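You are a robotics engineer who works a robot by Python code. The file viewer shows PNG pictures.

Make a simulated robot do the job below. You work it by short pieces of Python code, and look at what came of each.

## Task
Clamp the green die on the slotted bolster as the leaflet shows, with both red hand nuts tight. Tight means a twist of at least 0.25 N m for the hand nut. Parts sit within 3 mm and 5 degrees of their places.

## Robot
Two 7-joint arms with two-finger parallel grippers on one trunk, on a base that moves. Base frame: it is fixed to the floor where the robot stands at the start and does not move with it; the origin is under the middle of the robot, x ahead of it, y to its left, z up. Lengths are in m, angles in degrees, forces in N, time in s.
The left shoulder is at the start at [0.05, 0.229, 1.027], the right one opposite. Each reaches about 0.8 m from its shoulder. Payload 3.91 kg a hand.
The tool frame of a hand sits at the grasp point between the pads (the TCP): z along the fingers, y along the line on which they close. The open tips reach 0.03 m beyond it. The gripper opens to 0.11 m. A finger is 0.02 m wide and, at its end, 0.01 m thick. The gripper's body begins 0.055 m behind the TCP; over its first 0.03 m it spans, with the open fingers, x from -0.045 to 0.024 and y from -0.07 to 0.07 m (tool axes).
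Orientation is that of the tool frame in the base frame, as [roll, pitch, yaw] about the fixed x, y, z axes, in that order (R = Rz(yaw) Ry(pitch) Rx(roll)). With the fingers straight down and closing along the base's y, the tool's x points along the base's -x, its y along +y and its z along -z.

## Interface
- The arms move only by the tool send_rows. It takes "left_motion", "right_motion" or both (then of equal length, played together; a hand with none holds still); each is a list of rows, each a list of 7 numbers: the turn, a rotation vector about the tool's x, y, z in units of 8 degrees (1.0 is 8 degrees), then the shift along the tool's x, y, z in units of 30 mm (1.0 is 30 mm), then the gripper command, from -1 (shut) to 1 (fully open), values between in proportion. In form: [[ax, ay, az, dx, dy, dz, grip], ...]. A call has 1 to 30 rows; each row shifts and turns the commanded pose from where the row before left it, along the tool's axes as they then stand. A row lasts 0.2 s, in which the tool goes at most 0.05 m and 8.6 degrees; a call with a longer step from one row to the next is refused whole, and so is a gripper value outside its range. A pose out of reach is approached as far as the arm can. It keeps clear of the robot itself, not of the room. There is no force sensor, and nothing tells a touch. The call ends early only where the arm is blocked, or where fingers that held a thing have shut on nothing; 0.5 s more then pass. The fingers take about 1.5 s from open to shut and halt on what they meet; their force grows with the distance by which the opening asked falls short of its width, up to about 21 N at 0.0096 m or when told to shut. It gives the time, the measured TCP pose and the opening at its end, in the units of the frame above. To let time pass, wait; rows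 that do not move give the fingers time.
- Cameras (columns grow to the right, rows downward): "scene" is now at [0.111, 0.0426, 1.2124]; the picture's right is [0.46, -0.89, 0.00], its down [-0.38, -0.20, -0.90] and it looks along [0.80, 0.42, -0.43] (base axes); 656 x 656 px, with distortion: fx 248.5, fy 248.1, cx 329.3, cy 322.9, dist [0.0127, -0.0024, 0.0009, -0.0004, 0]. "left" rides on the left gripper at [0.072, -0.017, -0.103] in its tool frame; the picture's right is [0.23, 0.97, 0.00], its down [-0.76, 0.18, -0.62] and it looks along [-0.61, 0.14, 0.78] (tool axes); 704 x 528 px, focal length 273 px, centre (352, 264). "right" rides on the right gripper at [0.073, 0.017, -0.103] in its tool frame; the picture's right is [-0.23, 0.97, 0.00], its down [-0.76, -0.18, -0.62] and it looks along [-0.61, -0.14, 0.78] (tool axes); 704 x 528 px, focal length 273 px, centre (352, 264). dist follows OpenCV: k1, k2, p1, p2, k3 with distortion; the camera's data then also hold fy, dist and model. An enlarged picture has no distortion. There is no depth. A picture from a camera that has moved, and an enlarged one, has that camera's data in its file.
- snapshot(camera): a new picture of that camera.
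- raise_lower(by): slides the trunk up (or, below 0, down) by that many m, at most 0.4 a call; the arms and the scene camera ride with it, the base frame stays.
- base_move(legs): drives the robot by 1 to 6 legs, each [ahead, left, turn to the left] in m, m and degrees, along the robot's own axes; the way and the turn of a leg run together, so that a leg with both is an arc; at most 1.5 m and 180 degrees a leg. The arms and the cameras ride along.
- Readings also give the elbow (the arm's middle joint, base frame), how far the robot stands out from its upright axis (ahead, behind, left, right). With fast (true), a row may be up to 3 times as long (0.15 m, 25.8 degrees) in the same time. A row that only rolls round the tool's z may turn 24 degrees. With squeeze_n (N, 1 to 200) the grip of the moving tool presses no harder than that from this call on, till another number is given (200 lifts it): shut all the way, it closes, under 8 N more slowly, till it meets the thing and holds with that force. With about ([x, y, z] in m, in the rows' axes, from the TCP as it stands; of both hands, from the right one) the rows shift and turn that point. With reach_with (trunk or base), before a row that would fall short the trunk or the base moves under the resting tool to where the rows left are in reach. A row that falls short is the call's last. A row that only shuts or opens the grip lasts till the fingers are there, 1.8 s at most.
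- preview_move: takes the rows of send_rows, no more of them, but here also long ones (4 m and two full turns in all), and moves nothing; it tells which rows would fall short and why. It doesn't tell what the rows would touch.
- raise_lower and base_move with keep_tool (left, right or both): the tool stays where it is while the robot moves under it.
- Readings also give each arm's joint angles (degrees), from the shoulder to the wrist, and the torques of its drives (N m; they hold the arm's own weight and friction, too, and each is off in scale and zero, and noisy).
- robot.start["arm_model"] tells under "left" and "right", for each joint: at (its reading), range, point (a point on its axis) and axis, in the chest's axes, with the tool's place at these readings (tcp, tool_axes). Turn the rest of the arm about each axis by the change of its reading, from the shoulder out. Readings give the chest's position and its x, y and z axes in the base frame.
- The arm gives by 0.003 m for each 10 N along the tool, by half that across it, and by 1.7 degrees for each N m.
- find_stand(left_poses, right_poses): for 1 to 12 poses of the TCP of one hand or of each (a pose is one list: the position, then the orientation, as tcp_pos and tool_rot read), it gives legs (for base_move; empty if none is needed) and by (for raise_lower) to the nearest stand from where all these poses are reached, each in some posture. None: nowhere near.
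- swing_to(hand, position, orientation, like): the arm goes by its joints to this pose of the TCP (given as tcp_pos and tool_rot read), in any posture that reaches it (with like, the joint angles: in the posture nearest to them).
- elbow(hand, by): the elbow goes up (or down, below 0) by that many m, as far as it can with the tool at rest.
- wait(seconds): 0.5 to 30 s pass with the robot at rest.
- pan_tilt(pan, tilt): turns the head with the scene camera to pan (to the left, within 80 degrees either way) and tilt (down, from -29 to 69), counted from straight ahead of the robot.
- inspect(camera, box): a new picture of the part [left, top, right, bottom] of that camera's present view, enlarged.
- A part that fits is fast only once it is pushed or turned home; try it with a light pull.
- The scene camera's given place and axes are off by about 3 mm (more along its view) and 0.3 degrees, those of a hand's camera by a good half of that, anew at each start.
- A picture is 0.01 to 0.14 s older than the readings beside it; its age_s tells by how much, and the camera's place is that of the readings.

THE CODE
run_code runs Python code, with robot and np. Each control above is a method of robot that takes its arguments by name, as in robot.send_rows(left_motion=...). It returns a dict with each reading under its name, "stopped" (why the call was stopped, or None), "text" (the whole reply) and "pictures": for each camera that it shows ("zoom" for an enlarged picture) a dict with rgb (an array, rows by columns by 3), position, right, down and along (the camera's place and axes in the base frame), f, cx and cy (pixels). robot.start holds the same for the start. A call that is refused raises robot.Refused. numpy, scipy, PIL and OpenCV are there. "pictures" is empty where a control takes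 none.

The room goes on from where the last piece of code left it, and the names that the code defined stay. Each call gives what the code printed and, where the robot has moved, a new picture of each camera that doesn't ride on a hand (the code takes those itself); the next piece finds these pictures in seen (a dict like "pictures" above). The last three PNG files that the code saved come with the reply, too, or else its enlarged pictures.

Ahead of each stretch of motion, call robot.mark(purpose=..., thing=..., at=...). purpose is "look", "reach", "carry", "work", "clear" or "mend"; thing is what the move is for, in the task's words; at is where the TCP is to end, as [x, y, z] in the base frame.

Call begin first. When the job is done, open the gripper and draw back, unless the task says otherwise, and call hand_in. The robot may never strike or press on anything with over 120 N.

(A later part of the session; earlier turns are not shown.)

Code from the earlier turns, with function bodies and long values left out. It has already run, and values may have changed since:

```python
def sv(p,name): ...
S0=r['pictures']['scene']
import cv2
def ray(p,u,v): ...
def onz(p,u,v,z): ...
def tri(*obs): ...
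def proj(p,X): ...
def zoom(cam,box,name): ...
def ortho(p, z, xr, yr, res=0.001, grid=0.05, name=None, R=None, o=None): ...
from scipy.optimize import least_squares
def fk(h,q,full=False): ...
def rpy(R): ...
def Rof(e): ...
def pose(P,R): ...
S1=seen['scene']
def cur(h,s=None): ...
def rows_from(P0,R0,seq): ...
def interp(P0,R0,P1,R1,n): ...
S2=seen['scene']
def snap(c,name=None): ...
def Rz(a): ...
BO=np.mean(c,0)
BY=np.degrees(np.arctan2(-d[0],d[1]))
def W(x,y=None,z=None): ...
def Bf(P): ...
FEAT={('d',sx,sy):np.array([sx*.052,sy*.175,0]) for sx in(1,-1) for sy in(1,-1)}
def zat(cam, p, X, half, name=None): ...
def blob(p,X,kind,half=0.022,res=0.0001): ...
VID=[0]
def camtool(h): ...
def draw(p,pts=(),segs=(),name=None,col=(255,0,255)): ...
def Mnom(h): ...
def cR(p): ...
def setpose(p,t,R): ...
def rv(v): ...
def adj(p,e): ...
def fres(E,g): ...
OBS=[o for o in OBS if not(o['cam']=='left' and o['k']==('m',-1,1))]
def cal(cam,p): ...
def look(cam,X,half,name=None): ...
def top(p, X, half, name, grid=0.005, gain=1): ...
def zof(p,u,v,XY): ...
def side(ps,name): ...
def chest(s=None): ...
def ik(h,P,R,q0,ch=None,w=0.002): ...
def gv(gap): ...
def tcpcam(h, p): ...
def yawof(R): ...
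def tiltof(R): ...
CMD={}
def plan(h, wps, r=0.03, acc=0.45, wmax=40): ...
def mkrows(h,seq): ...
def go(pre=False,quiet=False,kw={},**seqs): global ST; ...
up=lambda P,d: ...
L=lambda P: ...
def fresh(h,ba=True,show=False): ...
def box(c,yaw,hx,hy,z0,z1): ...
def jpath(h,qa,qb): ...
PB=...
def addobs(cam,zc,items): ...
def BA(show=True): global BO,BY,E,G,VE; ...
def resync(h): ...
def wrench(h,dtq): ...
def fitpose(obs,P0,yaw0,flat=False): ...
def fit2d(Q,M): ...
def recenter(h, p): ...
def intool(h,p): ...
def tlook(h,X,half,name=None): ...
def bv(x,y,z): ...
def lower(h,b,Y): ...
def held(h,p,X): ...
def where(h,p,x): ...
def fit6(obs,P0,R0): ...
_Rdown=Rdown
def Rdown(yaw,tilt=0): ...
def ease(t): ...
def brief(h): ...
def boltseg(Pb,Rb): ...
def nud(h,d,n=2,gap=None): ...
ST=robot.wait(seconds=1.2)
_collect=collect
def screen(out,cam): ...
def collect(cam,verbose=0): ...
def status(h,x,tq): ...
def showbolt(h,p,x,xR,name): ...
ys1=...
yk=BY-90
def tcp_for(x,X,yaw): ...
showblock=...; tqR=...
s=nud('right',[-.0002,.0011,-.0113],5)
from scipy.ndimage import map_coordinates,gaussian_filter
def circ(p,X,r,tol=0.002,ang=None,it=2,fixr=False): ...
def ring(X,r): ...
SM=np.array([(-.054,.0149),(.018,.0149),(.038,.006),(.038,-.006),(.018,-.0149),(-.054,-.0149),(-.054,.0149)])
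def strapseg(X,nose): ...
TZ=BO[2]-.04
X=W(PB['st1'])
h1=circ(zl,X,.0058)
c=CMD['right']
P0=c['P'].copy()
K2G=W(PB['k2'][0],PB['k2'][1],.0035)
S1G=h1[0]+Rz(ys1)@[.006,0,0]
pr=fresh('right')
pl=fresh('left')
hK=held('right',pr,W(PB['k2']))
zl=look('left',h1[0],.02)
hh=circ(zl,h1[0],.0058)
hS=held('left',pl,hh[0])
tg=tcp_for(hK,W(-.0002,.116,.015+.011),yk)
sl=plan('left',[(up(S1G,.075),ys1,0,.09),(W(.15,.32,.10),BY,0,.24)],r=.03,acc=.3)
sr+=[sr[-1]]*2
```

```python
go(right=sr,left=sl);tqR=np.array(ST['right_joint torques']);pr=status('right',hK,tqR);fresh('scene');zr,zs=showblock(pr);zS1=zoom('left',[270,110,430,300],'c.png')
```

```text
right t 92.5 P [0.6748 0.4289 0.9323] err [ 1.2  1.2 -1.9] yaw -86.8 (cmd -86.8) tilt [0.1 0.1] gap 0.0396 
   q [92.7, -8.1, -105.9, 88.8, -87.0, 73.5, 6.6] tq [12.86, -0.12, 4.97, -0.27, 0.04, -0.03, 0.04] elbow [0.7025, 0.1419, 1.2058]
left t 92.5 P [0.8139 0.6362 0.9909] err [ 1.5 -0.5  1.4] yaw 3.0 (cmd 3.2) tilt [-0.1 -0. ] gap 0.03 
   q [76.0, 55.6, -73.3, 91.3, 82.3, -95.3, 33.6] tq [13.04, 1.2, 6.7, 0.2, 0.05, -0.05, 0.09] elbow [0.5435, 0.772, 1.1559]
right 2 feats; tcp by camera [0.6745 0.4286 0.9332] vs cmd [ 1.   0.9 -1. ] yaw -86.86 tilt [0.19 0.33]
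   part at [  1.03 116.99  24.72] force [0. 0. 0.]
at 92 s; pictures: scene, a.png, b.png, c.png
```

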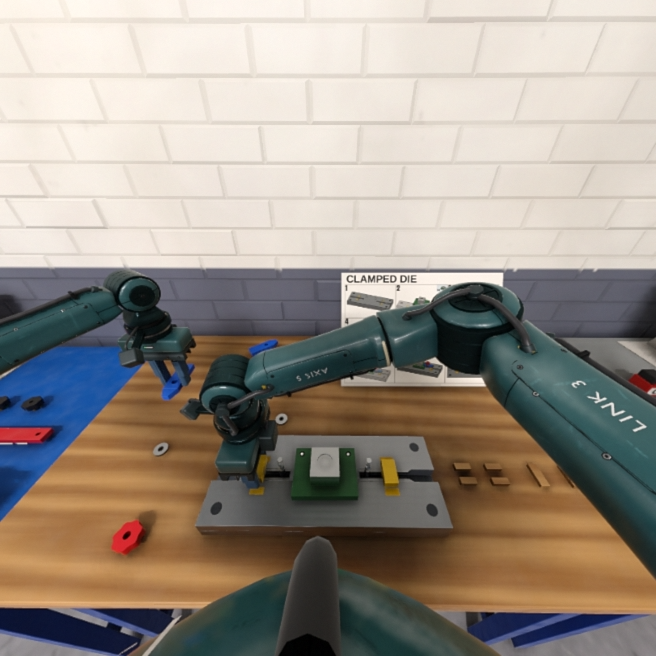

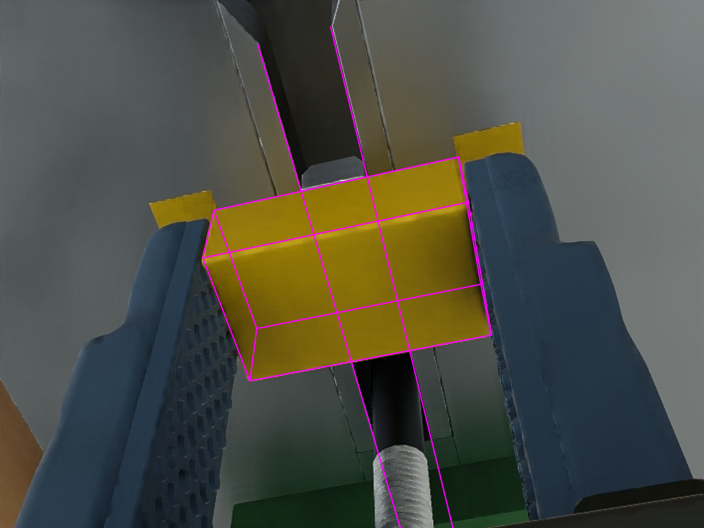

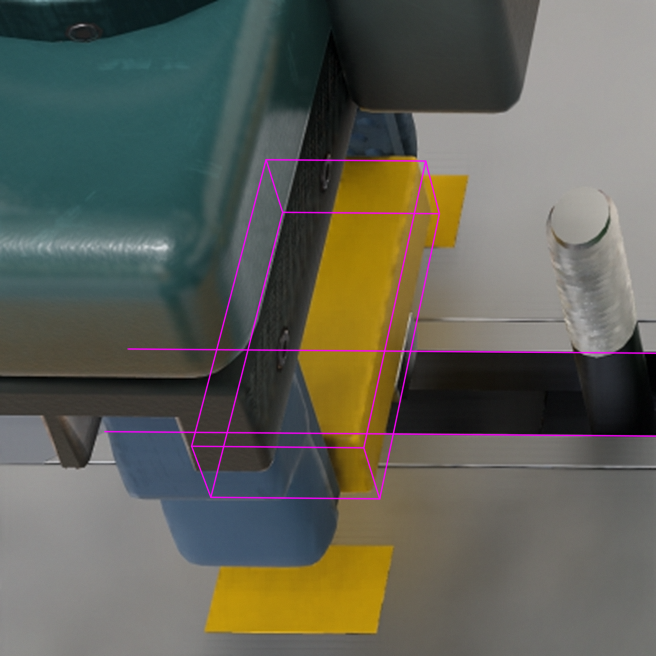

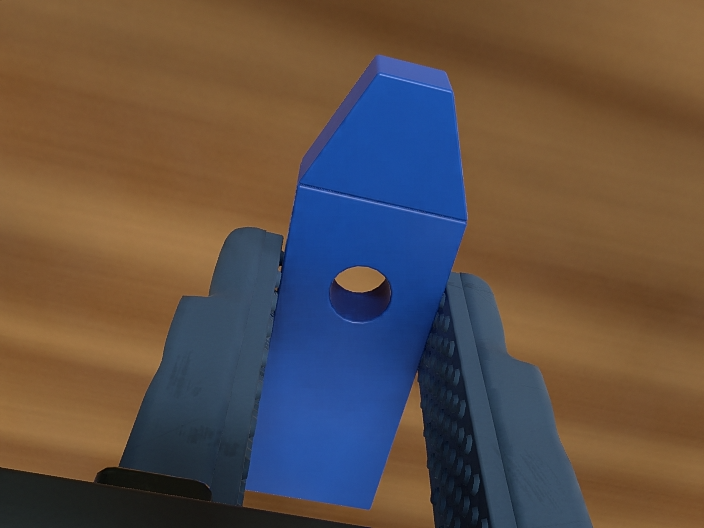

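```python
P0=CMD['right']['P'];d=Rz(BY)@[-.0011,-.0013,0]
s=[(P0+d*min(1,k)+[0,0,-.0113*ease(k/7)],yk,0) for k in range(1,8)]
go(right=s+[s[-1]]);pr=status('right',hK,tqR);fresh('scene');zr,zs=showblock(pr)
def stud(sgn,cam='scene',name=None,z=.0495,X0=None):
    X=W(.0003,sgn*.0755,z) if X0 is None else X0;p=look(cam,X,.012);c=circ(p,X,.0041,tol=.0012)
    if name: draw(p,segs=[ring(c[0],c[1])] if c else [],name=name)
    return c,p
for sg in(1,-1):
    c,p=stud(sg,name='c.png' if sg>0 else None)
    if c: print(Bf(c[0])*1000,c[1:])
```

```text
right t 94.2 P [0.6729 0.426  0.922 ] err [ 0.3 -0.3 -0.9] yaw -86.8 (cmd -86.8) tilt [0.1 0.1] gap 0.0396 
   q [91.7, -8.1, -107.0, 89.0, -88.1, 72.6, 7.0] tq [12.99, -0.32, 5.06, -0.32, 0.12, -0.05, -0.01] elbow [0.7013, 0.1375, 1.1983]
right 2 feats; tcp by camera [0.6732 0.4267 0.9228] vs cmd [ 0.7  0.3 -0.1] yaw -86.79 tilt [0.12 0.24]
   part at [ -0.44 115.12  14.27] force [-0.3  0.   0.4]
[ 0.3266 75.4246 49.5   ] (np.float64(0.00397451947536489), np.float64(0.79))
[  0.3206 -75.4422  49.5   ] (np.float64(0.003981135546282134), np.float64(1.0))
at 94 s; pictures: scene, a.png, b.png, c.png
```

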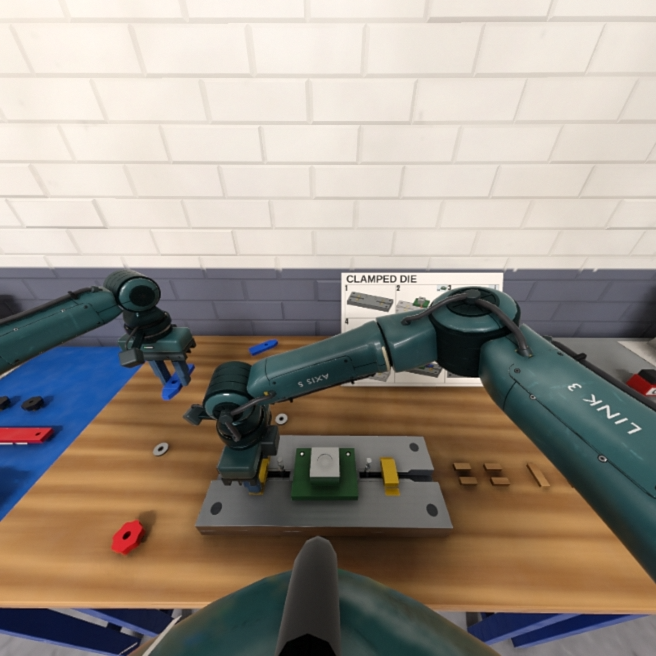

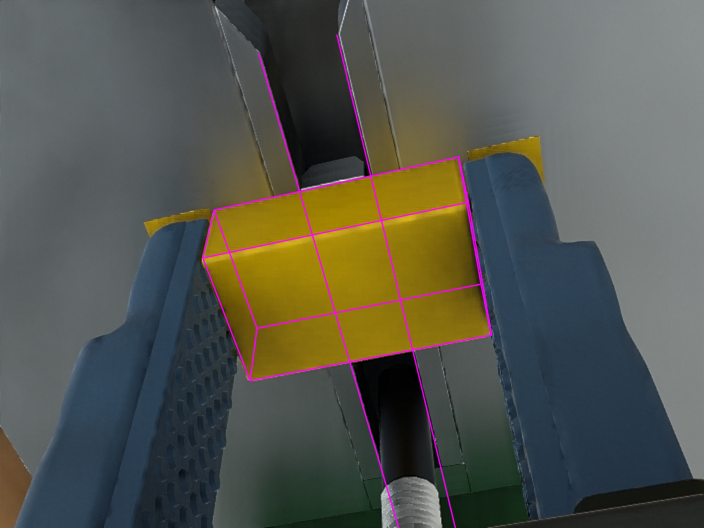

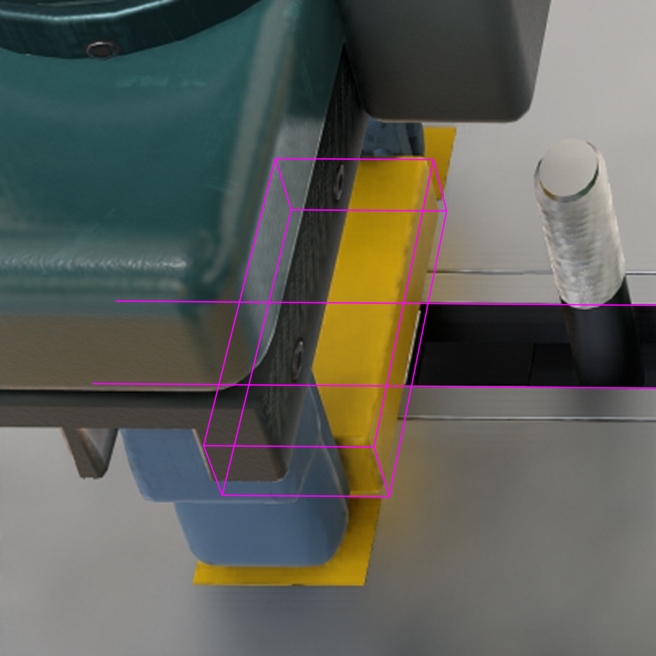

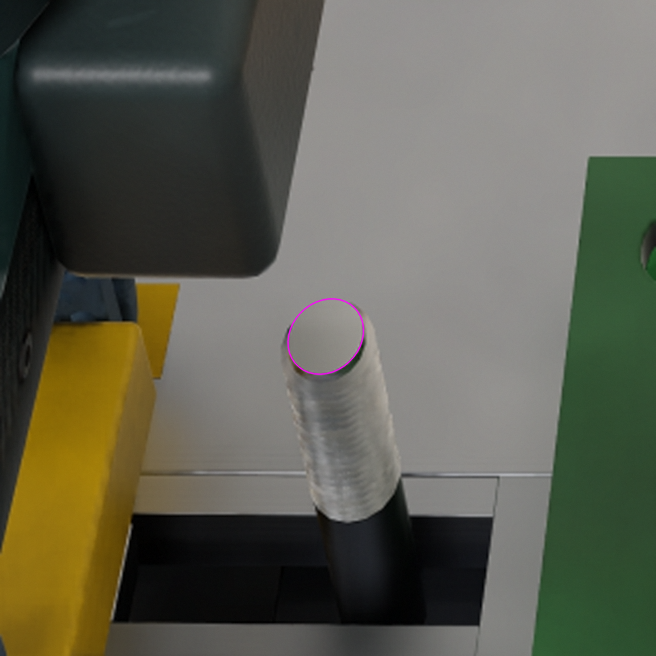

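```python
P0=CMD['right']['P'].copy();RP=W(0,-.30,.11)
robot.mark(purpose='clear',thing='yellow block',at=L(RP))
go(right=[(P0,yk,.054)],quiet=True)
sr=plan('right',[(up(P0,.08),yk,.054,.12),(RP,-192,.04,.24)],r=.022)
SZ=.050
tg=tcp_for(hS,W(.0001,-.0754,SZ+.011+.003),yk)
sl=plan('left',[(up(tg,.02),yk,0,.19),(tg,yk,0,.03)],r=.012,acc=.3)
c=CMD['left'];sl=[(c['P'],c['yaw'],0)]*7+sl+[sl[-1]]*3;print(len(sl),len(sr))
print(min(np.linalg.norm(a[0]-b[0]) for a,b in zip(sl,sr+[sr[-1]]*30)),[round(Bf(a[0])[1]-Bf(b[0])[1],2) for a,b in zip(sl,sr+[sr[-1]]*30)])
if len(sl)<=30 and go(pre=True,right=sr,left=sl):
    robot.mark(purpose='carry',thing='blue strap',at=L(up(tg,-.038)))
    go(right=sr,left=sl);tqL=np.array(ST['left_joint torques'])
    pl=status('left',hS,tqL);pr=fresh('right');fresh('scene');sv(pl,'a.png');sv(pr,'b.png');zr=look('right',W(0,-.08,.05),.05,'c.png')
```

```text
30 20
0.21959058400107337 [np.float64(0.2), np.float64(0.2), np.float64(0.2), np.float64(0.21), np.float64(0.24), np.float64(0.27), np.float64(0.3), np.float64(0.32), np.float64(0.34), np.float64(0.35), np.float64(0.35), np.float64(0.35), np.float64(0.35), np.float64(0.36), np.float64(0.36), np.float64(0.36), np.float64(0.35), np.float64(0.34), np.float64(0.32), np.float64(0.3), np.float64(0.27), np.float64(0.25), np.float64(0.23), np.float64(0.22), np.float64(0.22), np.float64(0.22), np.float64(0.22), np.float64(0.22), np.float64(0.22), np.float64(0.22)]
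30 rows: every row is in reach
right t 100.9 P [0.6961 0.0115 0.9987] err [-0.8  2.2 -1.1] yaw 168.1 (cmd 168.0) tilt [-0.   0.4] gap 0.0425 
   q [109.9, 74.8, -113.5, 129.5, -88.6, 82.9, 69.0] tq [8.0, -2.54, 3.97, -0.15, 0.05, -0.03, 0.02] elbow [0.5198, -0.2298, 1.2233]
left t 100.9 P [0.6862 0.2278 0.9744] err [ 1.3 -0.2  0.1] yaw -86.5 (cmd -86.8) tilt [-0.1  0.1] gap 0.03 
   q [77.9, 2.3, -84.8, 99.3, 79.0, -96.6, 5.7] tq [12.75, -0.86, 7.01, 0.85, 0.1, -0.08, 0.08] elbow [0.6797, 0.5255, 1.1333]
left 0 feats; tcp by camera [0.686  0.2279 0.9732] vs cmd [ 1.1 -0.1 -1.2] yaw -86.47 tilt [-0.2   0.05]
   part at [  1.06 -75.57  62.84] force [0. 0. 0.]
right 3 feats; tcp by camera [0.6966 0.0109 0.9997] vs cmd [-0.3  1.6 -0.2] yaw 168.04 tilt [0.12 0.5 ]
at 101 s; pictures: scene, a.png, b.png, c.png
```

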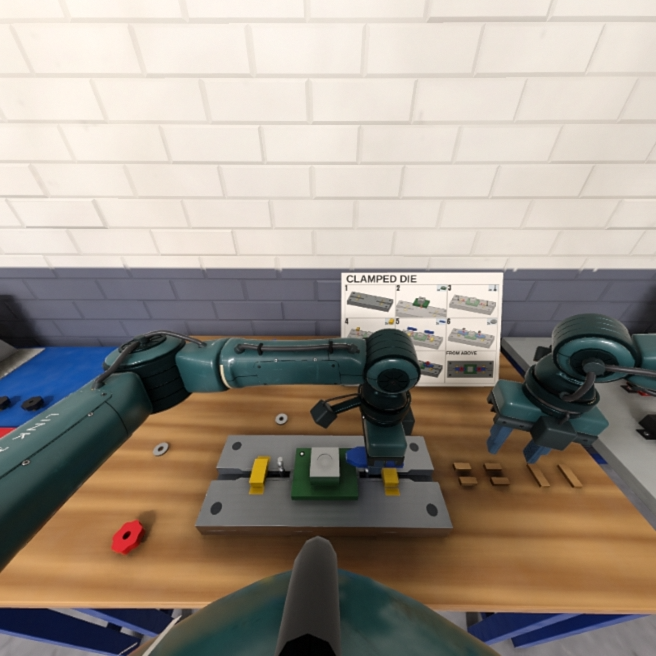

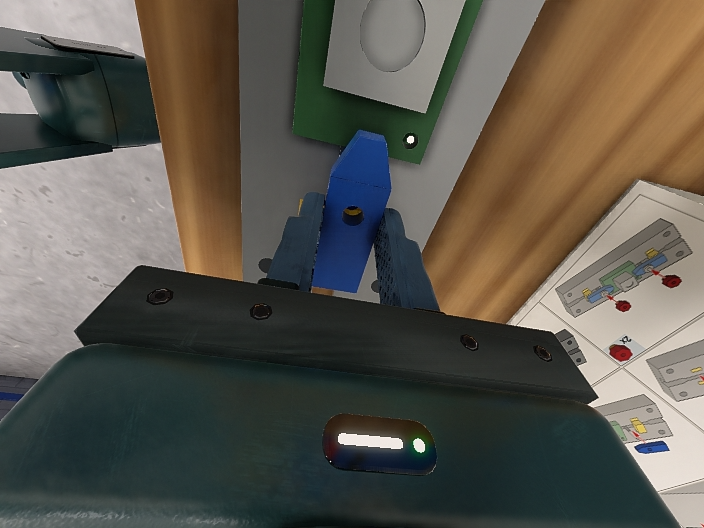

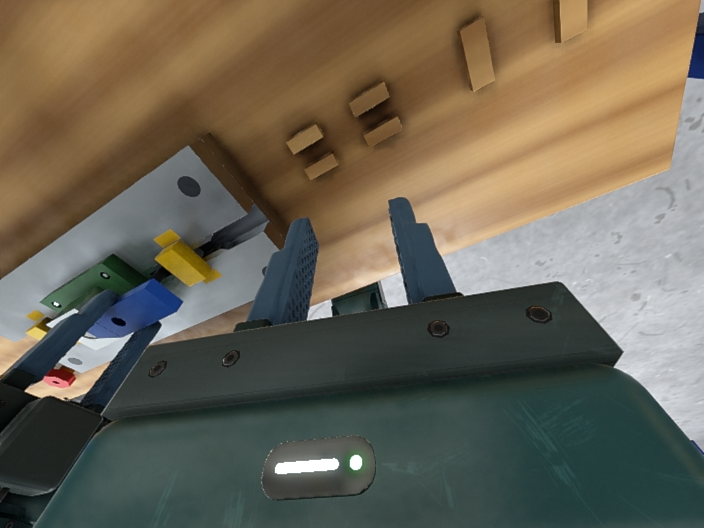

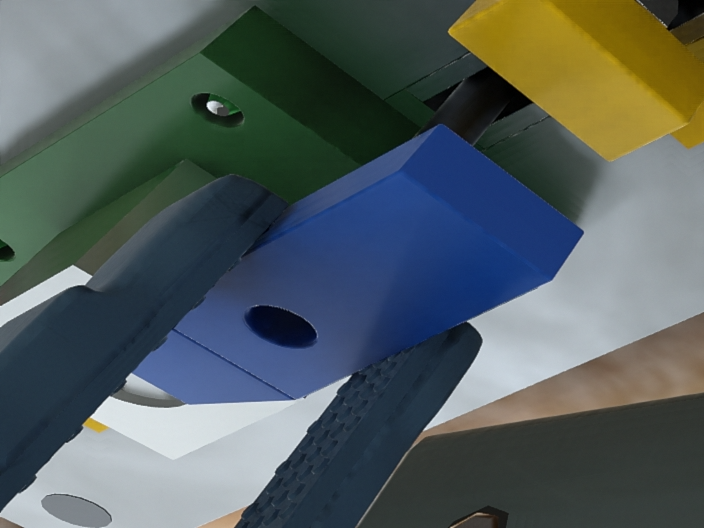

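```python
CF={('c','pinL'):(np.array([.029,.043,.0145]),.002),('c','pinR'):(np.array([.029,-.043,.0145]),.002),('c','rec'):(np.array([0,0,.045]),.013)}
for k,(Xb,r_) in CF.items():
    obs=[]
    for cam in('scene','left','right'):
        p=cal(cam,snap(cam));u,v=proj(p,W(Xb))
        if not(0<u<p['rgb'].shape[1] and 0<v<p['rgb'].shape[0]): continue
        z=look(cam,W(Xb),r_+.006);c=circ(z,W(Xb),r_,tol=.0016 if r_>.005 else .0013)
        print(k,cam,None if c is None else((Bf(c[0])*1000).round(2),round(c[1]*1000,2),c[2]))
X=where('left',pl,hS)
for cam in('left','right'):
    z=look(cam,X,.012);c=circ(z,X,.0058);print(cam,(Bf(c[0])*1000).round(2),c[1:])
zs=look('scene',W(0,-.05,.06),.035);draw(zs,segs=strapseg(X,yawof(tcpcam('left',pl)[1])+180),name='a.png')
zl=look('left',W(0,-.04,.05),.06);draw(zl,segs=strapseg(X,yawof(tcpcam('left',pl)[1])+180)+[ring(W(v[0]),v[1]) for v in CF.values()],name='b.png')
```

```text
('c', 'pinL') scene (array([29.19, 43.06, 14.5 ]), np.float64(2.02), np.float64(1.0))
('c', 'pinL') right (array([28.88, 43.74, 14.5 ]), np.float64(2.07), np.float64(1.0))
('c', 'pinR') scene (array([ 29.8, -42.7,  14.5]), np.float64(1.72), np.float64(0.46))
('c', 'pinR') left (array([ 28.88, -43.28,  14.5 ]), np.float64(2.02), np.float64(1.0))
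('c', 'pinR') right (array([ 28.92, -42.41,  14.5 ]), np.float64(2.01), np.float64(0.98))
('c', 'rec') scene (array([ 0.07, -0.74, 45.  ]), np.float64(13.12), np.float64(0.92))
('c', 'rec') left (array([-0.69, -1.15, 45.  ]), np.float64(12.78), np.float64(0.61))
('c', 'rec') right (array([-0.57,  0.82, 45.  ]), np.float64(13.34), np.float64(0.47))
left [  1.17 -75.41  62.91] (np.float64(0.005705648661900112), np.float64(0.97))
right [  0.77 -73.28  62.91] (np.float64(0.005761341363017096), np.float64(0.76))
at 101 s; pictures: a.png, b.png
```

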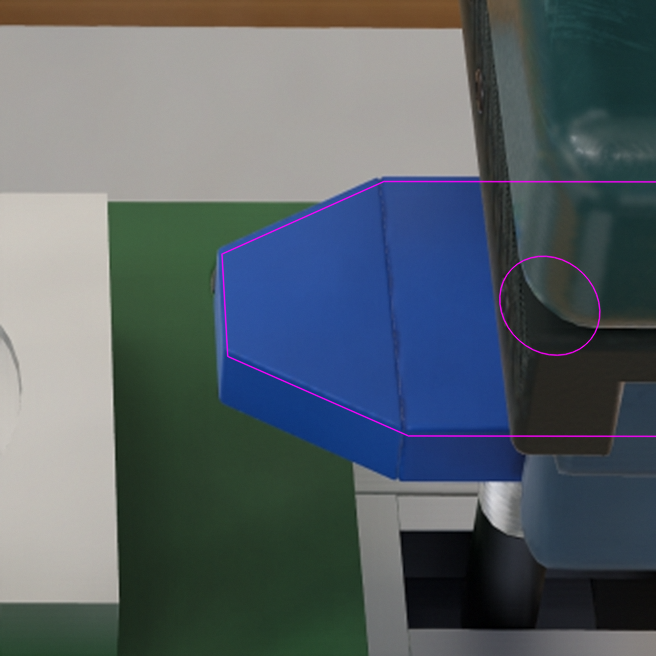

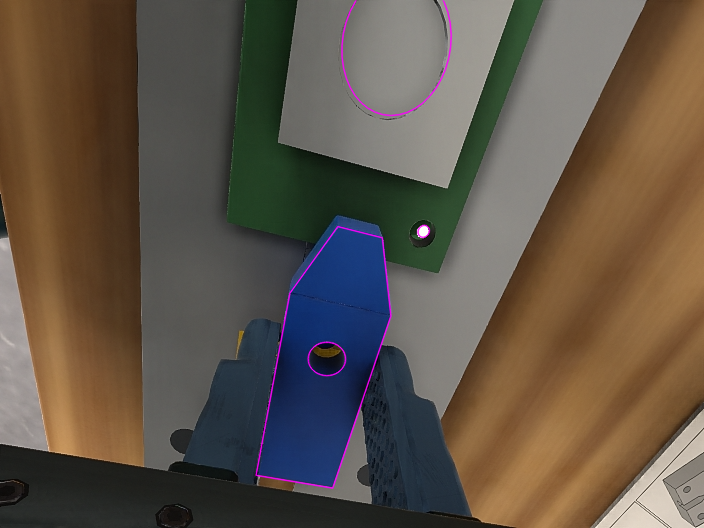

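```python
PINS={('c','pinL'):np.array([.029,.043,.015]),('c','pinR'):np.array([.029,-.043,.015])};FEAT.update(PINS)
def inview(p,X,m=4):
    if (X-p['position'])@p['along']<.02: return False
    u,v=proj(p,X);return m<u<p['rgb'].shape[1]-m and m<v<p['rgb'].shape[0]-m
def collect(cam,verbose=0):
    out=screen(_collect(cam,verbose),cam);pc=adj(snap(cam),E[cam])
    off=np.median([onz(adj(o['p'],E[cam]),*o['uv'],BO[2])-W(FEAT[o['k']]) for o in out],0) if out else np.zeros(3)
    for k,Xb in PINS.items():
        X=W(Xb)+off
        if not inview(pc,X): continue
        z=zat(cam,pc,X,.008);zc=adj(z,E[cam])
        im=ortho(zc,0,(-.005,.005),(-.005,.005),.00005,0,None,np.eye(3),X).astype(float).min(-1)
        n,lab,st,ce=cv2.connectedComponentsWithStats((im>.75*im.max()).astype(np.uint8))
        if n>1:
            i=1+st[1:,4].argmax();X=X+[.005-ce[i][1]*.00005,.005-ce[i][0]*.00005,0]
        c=circ(zc,X,.002,tol=.0007)
        if c and c[2]>.9 and abs(c[1]-.00202)<.00008:
            o=dict(cam=cam,vid=VID[0],k=k,p={a:b for a,b in z.items() if a!='rgb'},uv=proj(zc,c[0]));OBS.append(o);out.append(o)
    return out
def prune(keep=45):
    vs=sorted({o['vid'] for o in OBS})
    sc=sorted({o['vid'] for o in OBS if o['cam']=='scene'})[4:-2]
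    OBS[:]=[o for o in OBS if o['vid'] not in sc]
def centre(X,r,cams=('left','right','scene'),q=.6,tol=.002,v=True):
    obs=[]
    for cam in cams:
        if not inview(cal(cam,snap(cam)),X): continue
        z=look(cam,X,r+.006);c=circ(z,X,r,tol=tol)
        if c and c[2]>q:
            obs.append((z,*proj(z,c[0])))
            if v: print('    ',cam,(Bf(c[0])*1000).round(2),round(c[1]*1000,2),c[2])
    if len(obs)>1:
        P,e=tri(*obs);print('   centre',(Bf(P)*1000).round(2),e);return P
    if obs: return onz(*obs[0],X[2])
prune()
s=nud('left',[-.0012,-.0003,-.0017],2);go(left=s+[s[-1]]*4)
pl=status('left',hS,tqL);pr=fresh('right');Xh=centre(where('left',pl,hS),.00575,('left','right'));sv(pl,'a.png')
```

```text
left t 102.2 P [0.6853 0.2271 0.9714] err [ 1.6 -0.5 -1.2] yaw -86.5 (cmd -86.8) tilt [-0.1  0.1] gap 0.03 
   q [77.7, 2.3, -84.9, 99.5, 78.8, -96.6, 6.0] tq [12.87, -1.4, 6.76, 0.75, 0.04, -0.08, 0.06] elbow [0.6763, 0.5251, 1.1329]
left 1 feats; tcp by camera [0.6847 0.228  0.9718] vs cmd [ 1.   0.4 -0.9] yaw -86.52 tilt [-0.12  0.12]
   part at [ -0.15 -75.29  61.49] force [ 0.2 -0.1 -0.5]
right 4 feats; tcp by camera [0.6966 0.0108 0.9999] vs cmd [-0.3  1.5  0. ] yaw 168.03 tilt [0.11 0.51]
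     left [ -0.03 -75.15  61.54] 5.7 0.99
     right [ -0.66 -73.13  61.54] 6.01 0.77
   centre [ -0.2  -74.69  62.44] [0.0001, 0.0001]
at 102 s; pictures: scene, a.png
```

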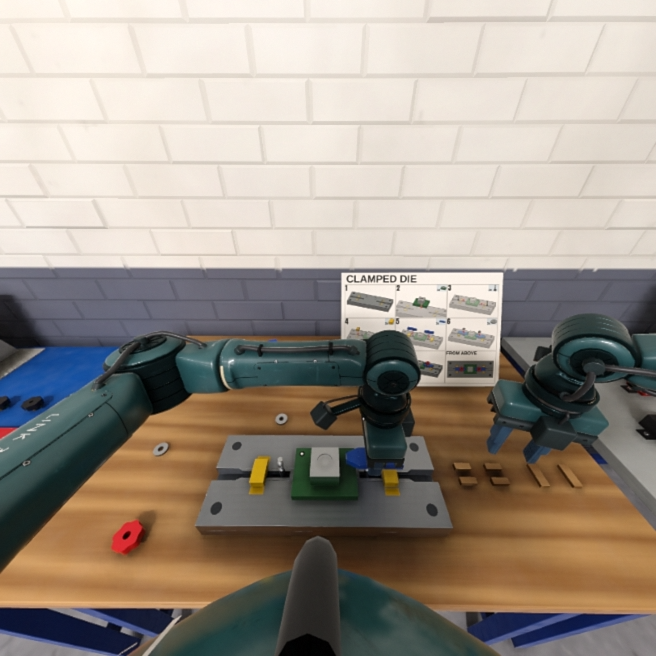

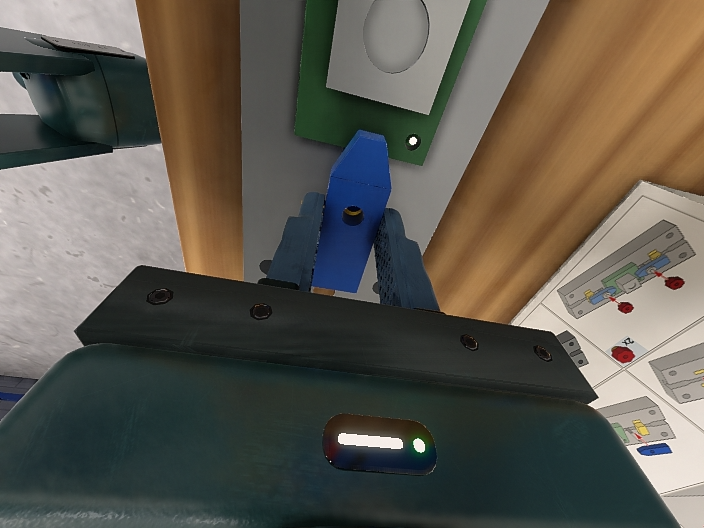

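```python
go(left=nud('left',[.0001,-.0004,-.006],4));pl=status('left',hS,tqL)
F=wrench('left',np.array(ST['left_joint torques'])-tqL);z=Bf(where('left',pl,hS))[2]
if F[2]>-3.5 and z<.0572:
    go(left=nud('left',[0,-.0003,-(z+.0005-.026)-.0005],8));pl=status('left',hS,tqL)
zS1=zoom('left',[270,110,430,300],'a.png');pr=fresh('right');zr=look('right',W(0,-.08,.03),.05,'c.png')
```

```text
left t 103.4 P [0.6846 0.2274 0.9658] err [ 0.8  0.2 -0.8] yaw -86.5 (cmd -86.8) tilt [-0.1  0.1] gap 0.03 
   q [78.1, 2.2, -86.2, 99.2, 78.9, -95.2, 6.1] tq [12.43, -1.77, 7.25, 0.83, 0.09, -0.04, 0.05] elbow [0.6793, 0.5263, 1.1336]
left 1 feats; tcp by camera [0.6848 0.2269 0.9652] vs cmd [ 0.9 -0.4 -1.5] yaw -86.47 tilt [-0.19  0.05]
   part at [ -0.19 -76.45  54.92] force [-0.1 -0.4  0.3]
left t 105.2 P [0.6838 0.225  0.9384] err [-0.1 -1.9  1.7] yaw -86.5 (cmd -86.8) tilt [-0.   0.1] gap 0.03 
   q [75.5, 2.3, -88.8, 98.3, 75.8, -92.7, 5.4] tq [10.96, -1.37, 5.63, 0.6, -0.18, 0.14, 0.13] elbow [0.6747, 0.5295, 1.1179]
left 1 feats; tcp by camera [0.6845 0.2263 0.9364] vs cmd [ 0.6 -0.6 -0.3] yaw -86.48 tilt [0.01 0.07]
   part at [ -0.47 -77.02  26.24] force [ 1.  -1.4 -5.6]
right 3 feats; tcp by camera [0.6964 0.0108 0.9999] vs cmd [-0.5  1.5  0. ] yaw 168.02 tilt [0.14 0.54]
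at 105 s; pictures: scene, a.png, c.png
```

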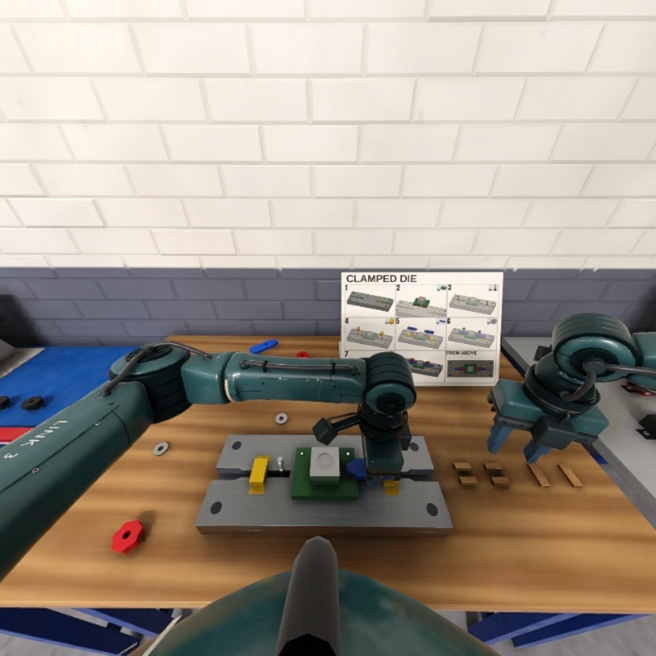

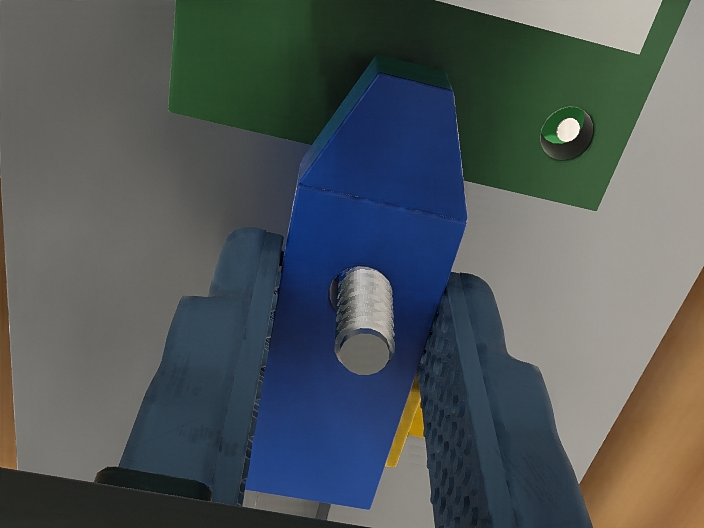

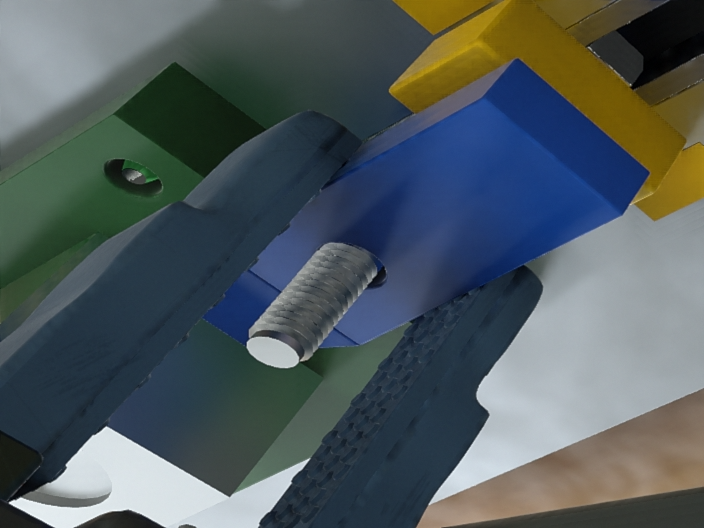

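```python
zt=cal('left',zoom('left',[0,0,220,220],'a.png'));zt2=cal('right',zoom('right',[300,240,420,330],'b.png'))
print(Bf(zt['position']),Bf(zt2['position']),Bf(ST['chest position']))
sv(pl,'c.png')
```

```text
[-0.0169 -0.0106  0.1512] [ 0.0666 -0.336   0.2119] [-0.3418 -0.0055  0.3073]
at 105 s; pictures: a.png, b.png, c.png
```

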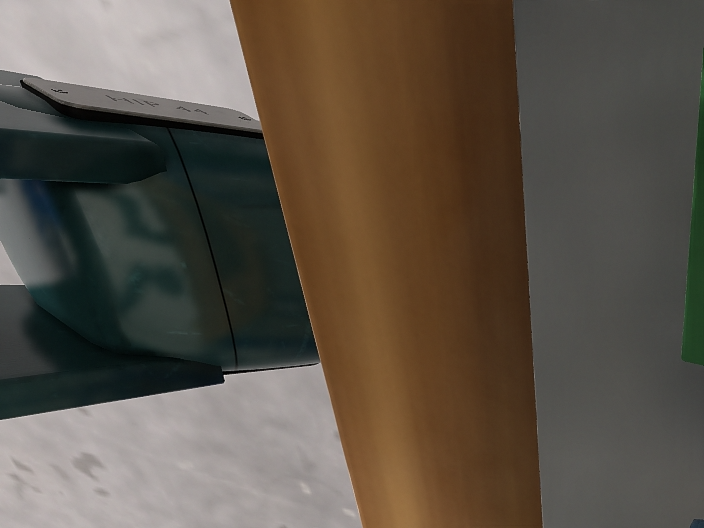

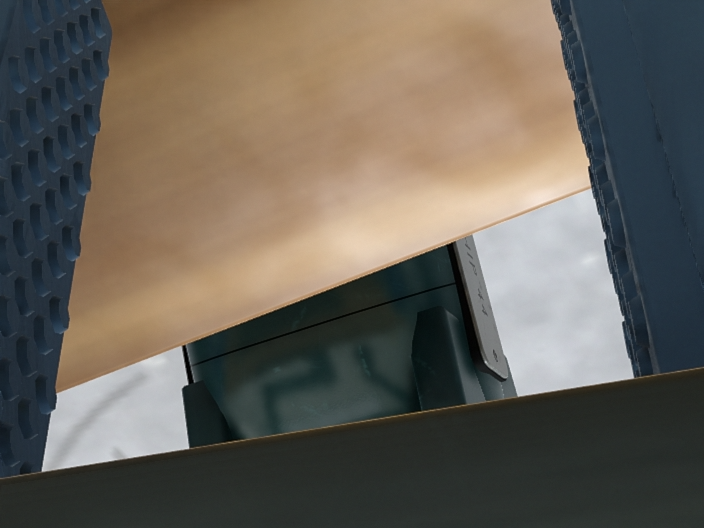

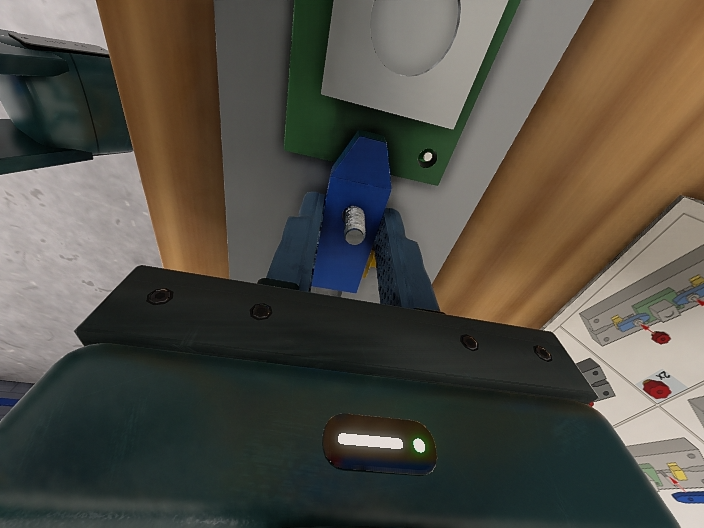

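```python
for a,b in(((222,378),(434,307)),((165,165),(192,381)),((237,370),(456,283)),((167,128),(192,362))):
    X,e=tri((zt,*a),(zt2,*b));print(Bf(X),X[2],e)
print('table edge',Bf(onz(zt,262,130,TZ)),Bf(onz(zt,320,365,TZ)))
ys2=-49.5;S2G=W(PB['st2'])+Rz(ys2)@[-.010,0,0];S2G[2]=TZ+.032;print(S2G,Bf(S2G))
o,C=chest()
for a,l,t,dz in((0,0,-25,0),(.02,0,-22,0),(.02,0,-25,0),(.03,0,-20,0),(.02,0,-28,0),(.04,0,-18,0),(.05,0,-15,0)):
    o2=o+C@[a,l,dz];C2=C@Rz(t);sh=o2+C2@[.05,.229,0]
    print((a,l,t),Bf(sh).round(3),{n:float(np.linalg.norm(np.array(X)+[0,0,.19]-sh).round(3)) for n,X in dict(s2=S2G,n2=up(W(PB['n2']),.018),n1=up(W(PB['n1']),.018),w1=up(W(PB['w1']),.026),w1up=up(W(PB['w1']),.12),bL=W(0,.076,.10),bR=W(0,-.076,.1)).items()})
for q4 in (130,135,140,144): 
    P,R,pts=fk('left',[0,0,0,q4,0,0,0],True);print(q4,np.linalg.norm(pts[5]-pts[1]))
```

```text
[-0.2976 -0.1856 -0.1871] 0.7025397302356352 [0.0005, 0.0005]
[-0.2883 -0.0935 -0.1846] 0.7051227375098029 [0.0003, 0.0003]
[-0.3072 -0.1904 -0.2076] 0.6821146891226954 [0.0019, 0.0019]
[-0.3009 -0.0843 -0.2081] 0.6815545381320003 [0.0, 0.0]
table edge [-0.1466 -0.0451 -0.0397] [-0.147  -0.099  -0.0397]
[1.068  0.5375 0.882 ] [ 0.3998  0.2068 -0.0077]
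(0, 0, -25) [-0.201  0.182  0.307] {'s2': 0.614, 'n2': 0.561, 'n1': 0.208, 'w1': 0.338, 'w1up': 0.315, 'bL': 0.228, 'bR': 0.327}
(0.02, 0, -22) [-0.191  0.189  0.307] {'s2': 0.604, 'n2': 0.553, 'n1': 0.198, 'w1': 0.327, 'w1up': 0.303, 'bL': 0.223, 'bR': 0.327}
(0.02, 0, -25) [-0.181  0.182  0.307] {'s2': 0.595, 'n2': 0.542, 'n1': 0.197, 'w1': 0.322, 'w1up': 0.298, 'bL': 0.21, 'bR': 0.316}
(0.03, 0, -20) [-0.188  0.194  0.307] {'s2': 0.601, 'n2': 0.551, 'n1': 0.193, 'w1': 0.322, 'w1up': 0.298, 'bL': 0.222, 'bR': 0.329}
(0.02, 0, -28) [-0.171  0.174  0.307] {'s2': 0.586, 'n2': 0.532, 'n1': 0.197, 'w1': 0.319, 'w1up': 0.295, 'bL': 0.198, 'bR': 0.304}
(0.04, 0, -18) [-0.185  0.198  0.307] {'s2': 0.598, 'n2': 0.549, 'n1': 0.189, 'w1': 0.318, 'w1up': 0.293, 'bL': 0.222, 'bR': 0.331}
(0.05, 0, -15) [-0.186  0.204  0.307] {'s2': 0.599, 'n2': 0.552, 'n1': 0.186, 'w1': 0.315, 'w1up': 0.291, 'bL': 0.226, 'bR': 0.336}
130 0.29426931333050055
135 0.2706287469362665
140 0.24647658269226916
144 0.22681812862574072
at 105 s; pictures: none, as the robot has not moved
```

```python
import re
o,C=chest();c=CMD['left']
for y in (0,.08,.14,.2):
  for z in (.85,.80):
    Rp=C@_Rdown(0,-55);xs=np.arange(.24,.02,-.01)
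    tipP=lambda x:np.r_[(o+C@[x,y,0])[:2],z]-Rp@[0,0,.03]
    mid=np.r_[(o+C@[.36,y,0])[:2],.88]
    seq=interp(c['P'],c['R'],mid,C@_Rdown(0),3)+interp(mid,C@_Rdown(0),tipP(.25),Rp,3)+[(tipP(x),Rp,1) for x in xs]
    seq=[(a,b,-1) for a,b,_ in seq]
    t=robot.preview_move(left_motion=rows_from(c['P'],c['R'],seq))['text'];m=re.search(r'\(row (\d+): ([^;]*);',t)
    print(y,z,t[:60] if not m else (round(.24-(int(m[1])-7)*.01,2),m[2]))
```

```text
0 0.85 (0.1, "the arm would meet the robot's body")
0 0.8 (0.1, "the arm would meet the robot's body")
0.08 0.85 (0.1, "the arm would meet the robot's body")
0.08 0.8 (0.1, "the arm would meet the robot's body")
0.14 0.85 (0.1, "the arm would meet the robot's body")
0.14 0.8 (0.1, "the arm would meet the robot's body")
0.2 0.85 (0.04, "the arm would meet the robot's body")
0.2 0.8 (0.04, "the arm would meet the robot's body")
at 105 s; pictures: scene
```

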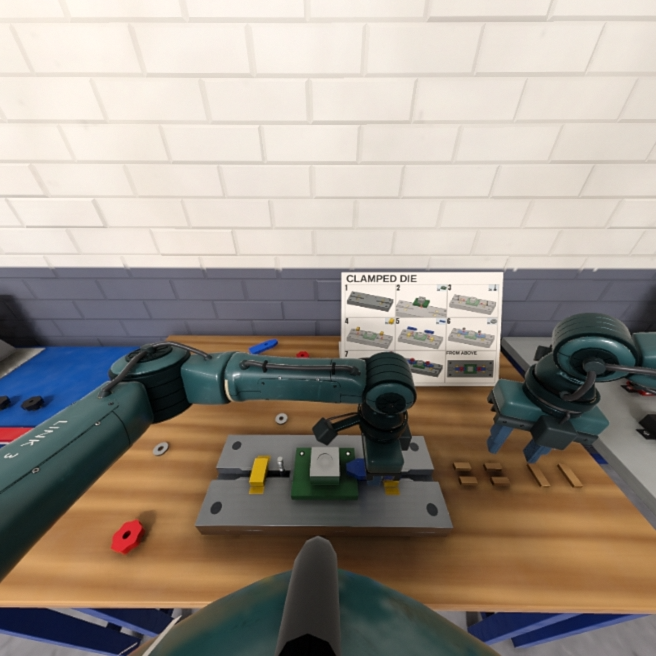

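```python
c=CMD['left'];P0=c['P'].copy()
robot.mark(purpose='clear',thing='blue strap',at=L(up(P0,.05)))
go(left=[(P0,yk,.046)],quiet=True)
robot.mark(purpose='reach',thing='second blue strap',at=L(S2G))
s=plan('left',[(up(P0,.058),yk,.048,.12),(W(.21,.10,.10),-62,.048,.24)],r=.022)
if go(pre=True,left=s):
    go(left=s)
    fresh('scene');c,p=stud(-1,z=.05);print(Bf(c[0])*1000,c[1:]);c,p=stud(1,z=.05);print(c and (Bf(c[0])*1000,c[1:]))
    d=Rz(13)@[.012,.07,0]/.9914
    ST=robot.base_move(legs=[[float(d[0]),float(d[1]),-26]],keep_tool='both');print(ST['text'])
    o,C=chest();sh=o+C@[.05,.229,0];print(Bf(sh),np.linalg.norm(up(S2G,.19)-sh));brief('left');brief('right')
    pl=fresh('left');pr=fresh('right');sv(pl,'a.png');sv(pr,'b.png')
```

```text
11 rows: every row is in reach
left t 108.8 P [0.8853 0.422  0.9892] err [ 0.9  1.7 -0.5] yaw -62.4 (cmd -62.0) tilt [-0.2 -0.1] gap 0.0486 
   q [82.0, 20.5, -79.7, 71.2, 80.7, -94.6, -16.3] tq [15.92, -0.19, 5.61, 0.67, -0.05, -0.05, 0.17] elbow [0.6628, 0.6241, 1.1576]
[ -0.7065 -75.472   50.    ] (np.float64(0.003989205903658036), np.float64(0.94))
(array([ 0.1163, 75.3807, 50.    ]), (np.float64(0.003975156003491053), np.float64(0.81)))
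time: 113.0
left_tcp_pos: [0.886, 0.4195, 0.9887]
left_tool_rot: [-179.9, 0.0, 117.3]
left_finger_gap: 0.0486
left_joint angles: [77.0, 53.3, -76.0, 99.8, 83.0, -94.7, 5.5]
left_joint torques: [12.01, 0.62, 6.43, -0.04, 0.06, -0.12, -0.01]
left_elbow: [0.7566, 0.6909, 1.1553]
right_tcp_pos: [0.6942, 0.0098, 0.9995]
right_tool_rot: [-179.9, -0.1, -12.8]
right_finger_gap: 0.0425
right_joint angles: [104.6, 42.5, -110.2, 104.3, -81.9, 77.4, 48.8]
right_joint torques: [12.82, -1.23, 4.7, -1.37, 0.0, -0.06, 0.06]
right_elbow: [0.4451, -0.1459, 1.2494]
trunk travel left (down, up): [-0.417, 0.086]
robot x, y, heading: [0.3458, 0.3557, -22.9]
stands out: [0.555, 0.295, 0.534, 0.494]
chest position: [0.3481, 0.3564, 1.196]
chest axes: [[0.921, -0.3895, -0.0001], [0.3895, 0.921, -0.0002], [0.0001, 0.0001, 1.0]]
head pan, tilt: [0.0, 34.0]
[-0.1834  0.2496  0.3063] 0.5977850416850207
left t 113.0 P [0.886  0.4195 0.9887] err [ 1.6 -0.8 -1. ] yaw -62.7 (cmd -62.0) tilt [-0.1 -0. ] gap 0.0486 
   q [77.0, 53.3, -76.0, 99.8, 83.0, -94.7, 5.5] tq [12.01, 0.62, 6.43, -0.04, 0.06, -0.12, -0.01] elbow [0.7566, 0.6909, 1.1553]
right t 113.0 P [0.6942 0.0098 0.9995] err [-2.7  0.5 -0.3] yaw 167.2 (cmd 168.0) tilt [0.1 0.1] gap 0.0425 
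   q [104.6, 42.5, -110.2, 104.3, -81.9, 77.4, 48.8] tq [12.82, -1.23, 4.7, -1.37, 0.0, -0.06, 0.06] elbow [0.4451, -0.1459, 1.2494]
left 2 feats; tcp by camera [0.8858 0.4187 0.9895] vs cmd [ 1.4 -1.6 -0.2] yaw -62.62 tilt [ 0.09 -0.15]
right 4 feats; tcp by camera [0.6941 0.0107 1.0004] vs cmd [-2.8  1.4  0.5] yaw 167.23 tilt [0.17 0.12]
at 113 s; pictures: scene, a.png, b.png
```

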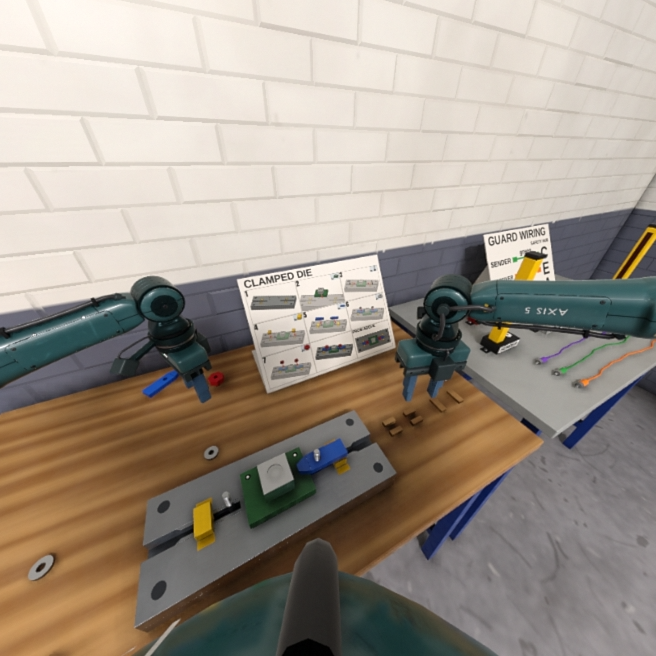

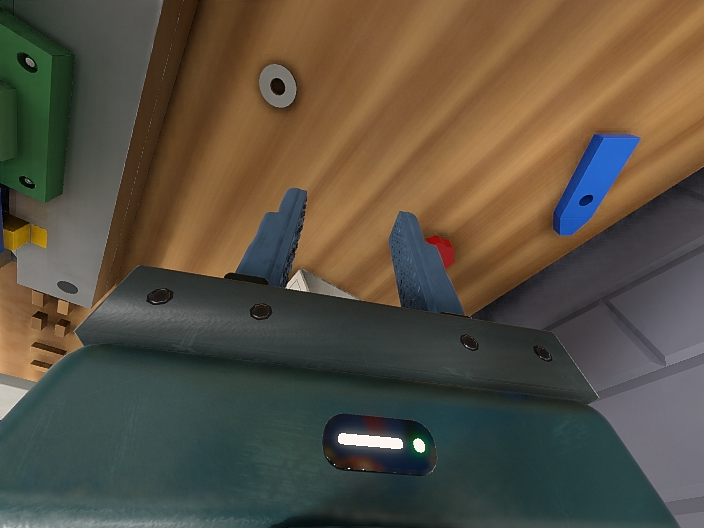

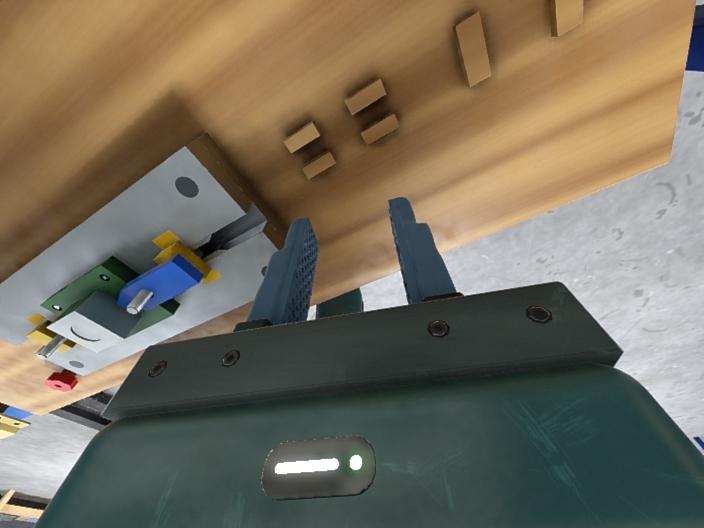

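```python
def setcmd(h,p):
    P,R=tcpcam(h,p);y=yawof(R);y+=360*np.round((CMD[h]['yaw']-y)/360);CMD[h].update(P=P,yaw=y,R=Rdown(y))
setcmd('left',pl);setcmd('right',pr)
def bnd(p,u,v0,v1):
    col=np.asarray(p['rgb'])[v0:v1,u-2:u+3].astype(float).mean((1,2));g=-np.diff(col);j=g.argmax();w=g[j-1:j+2].clip(0);return v0+j+.5+(w@[-1,0,1])/w.sum()
A=[];b=[]
for p,u,v0,v1 in((S0,300,200,270),(S2,200,240,300),(S1,150,20,80)):
    v=bnd(p,u,v0,v1);o_,d=ray(adj(p,E['scene']),u,v);o_=Bf(o_);d=d@Rz(BY);A.append([d[2]/d[0],-1]);b.append(d[2]/d[0]*o_[0]-o_[2]);print(v)
print('wall X, z',np.linalg.lstsq(np.array(A),np.array(b),rcond=None)[:2])
print('table back edge',Bf(onz(pl,600,234,TZ)),Bf(onz(pl,700,170,TZ)),'floor line',Bf(onz(S1,270,302,0)))
X=W(PB['st2']);zl=look('left',X,.06);h2=circ(zl,X,.00575,tol=.003);print(h2,X);draw(zl,segs=strapseg(h2[0],ys2),name='a.png')
fresh('scene');zs=look('scene',W(.47,.25,0),.15,'b.png');zw=cal('left',zoom('left',[520,150,704,400],'c.png'))
```

```text
235.4250547045952
267.6301059001513
50.52619760479042
wall X, z (array([0.4897, 0.1989]), array([0.]))
table back edge [ 0.47    0.1924 -0.0397] [ 0.4697  0.2775 -0.0397] floor line [ 0.5133  0.0432 -0.8897]
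(array([1.0761, 0.5307, 0.8606]), np.float64(0.005758628830599903), np.float64(0.88)) [1.0745 0.5299 0.8606]
at 113 s; pictures: a.png, b.png, c.png
```

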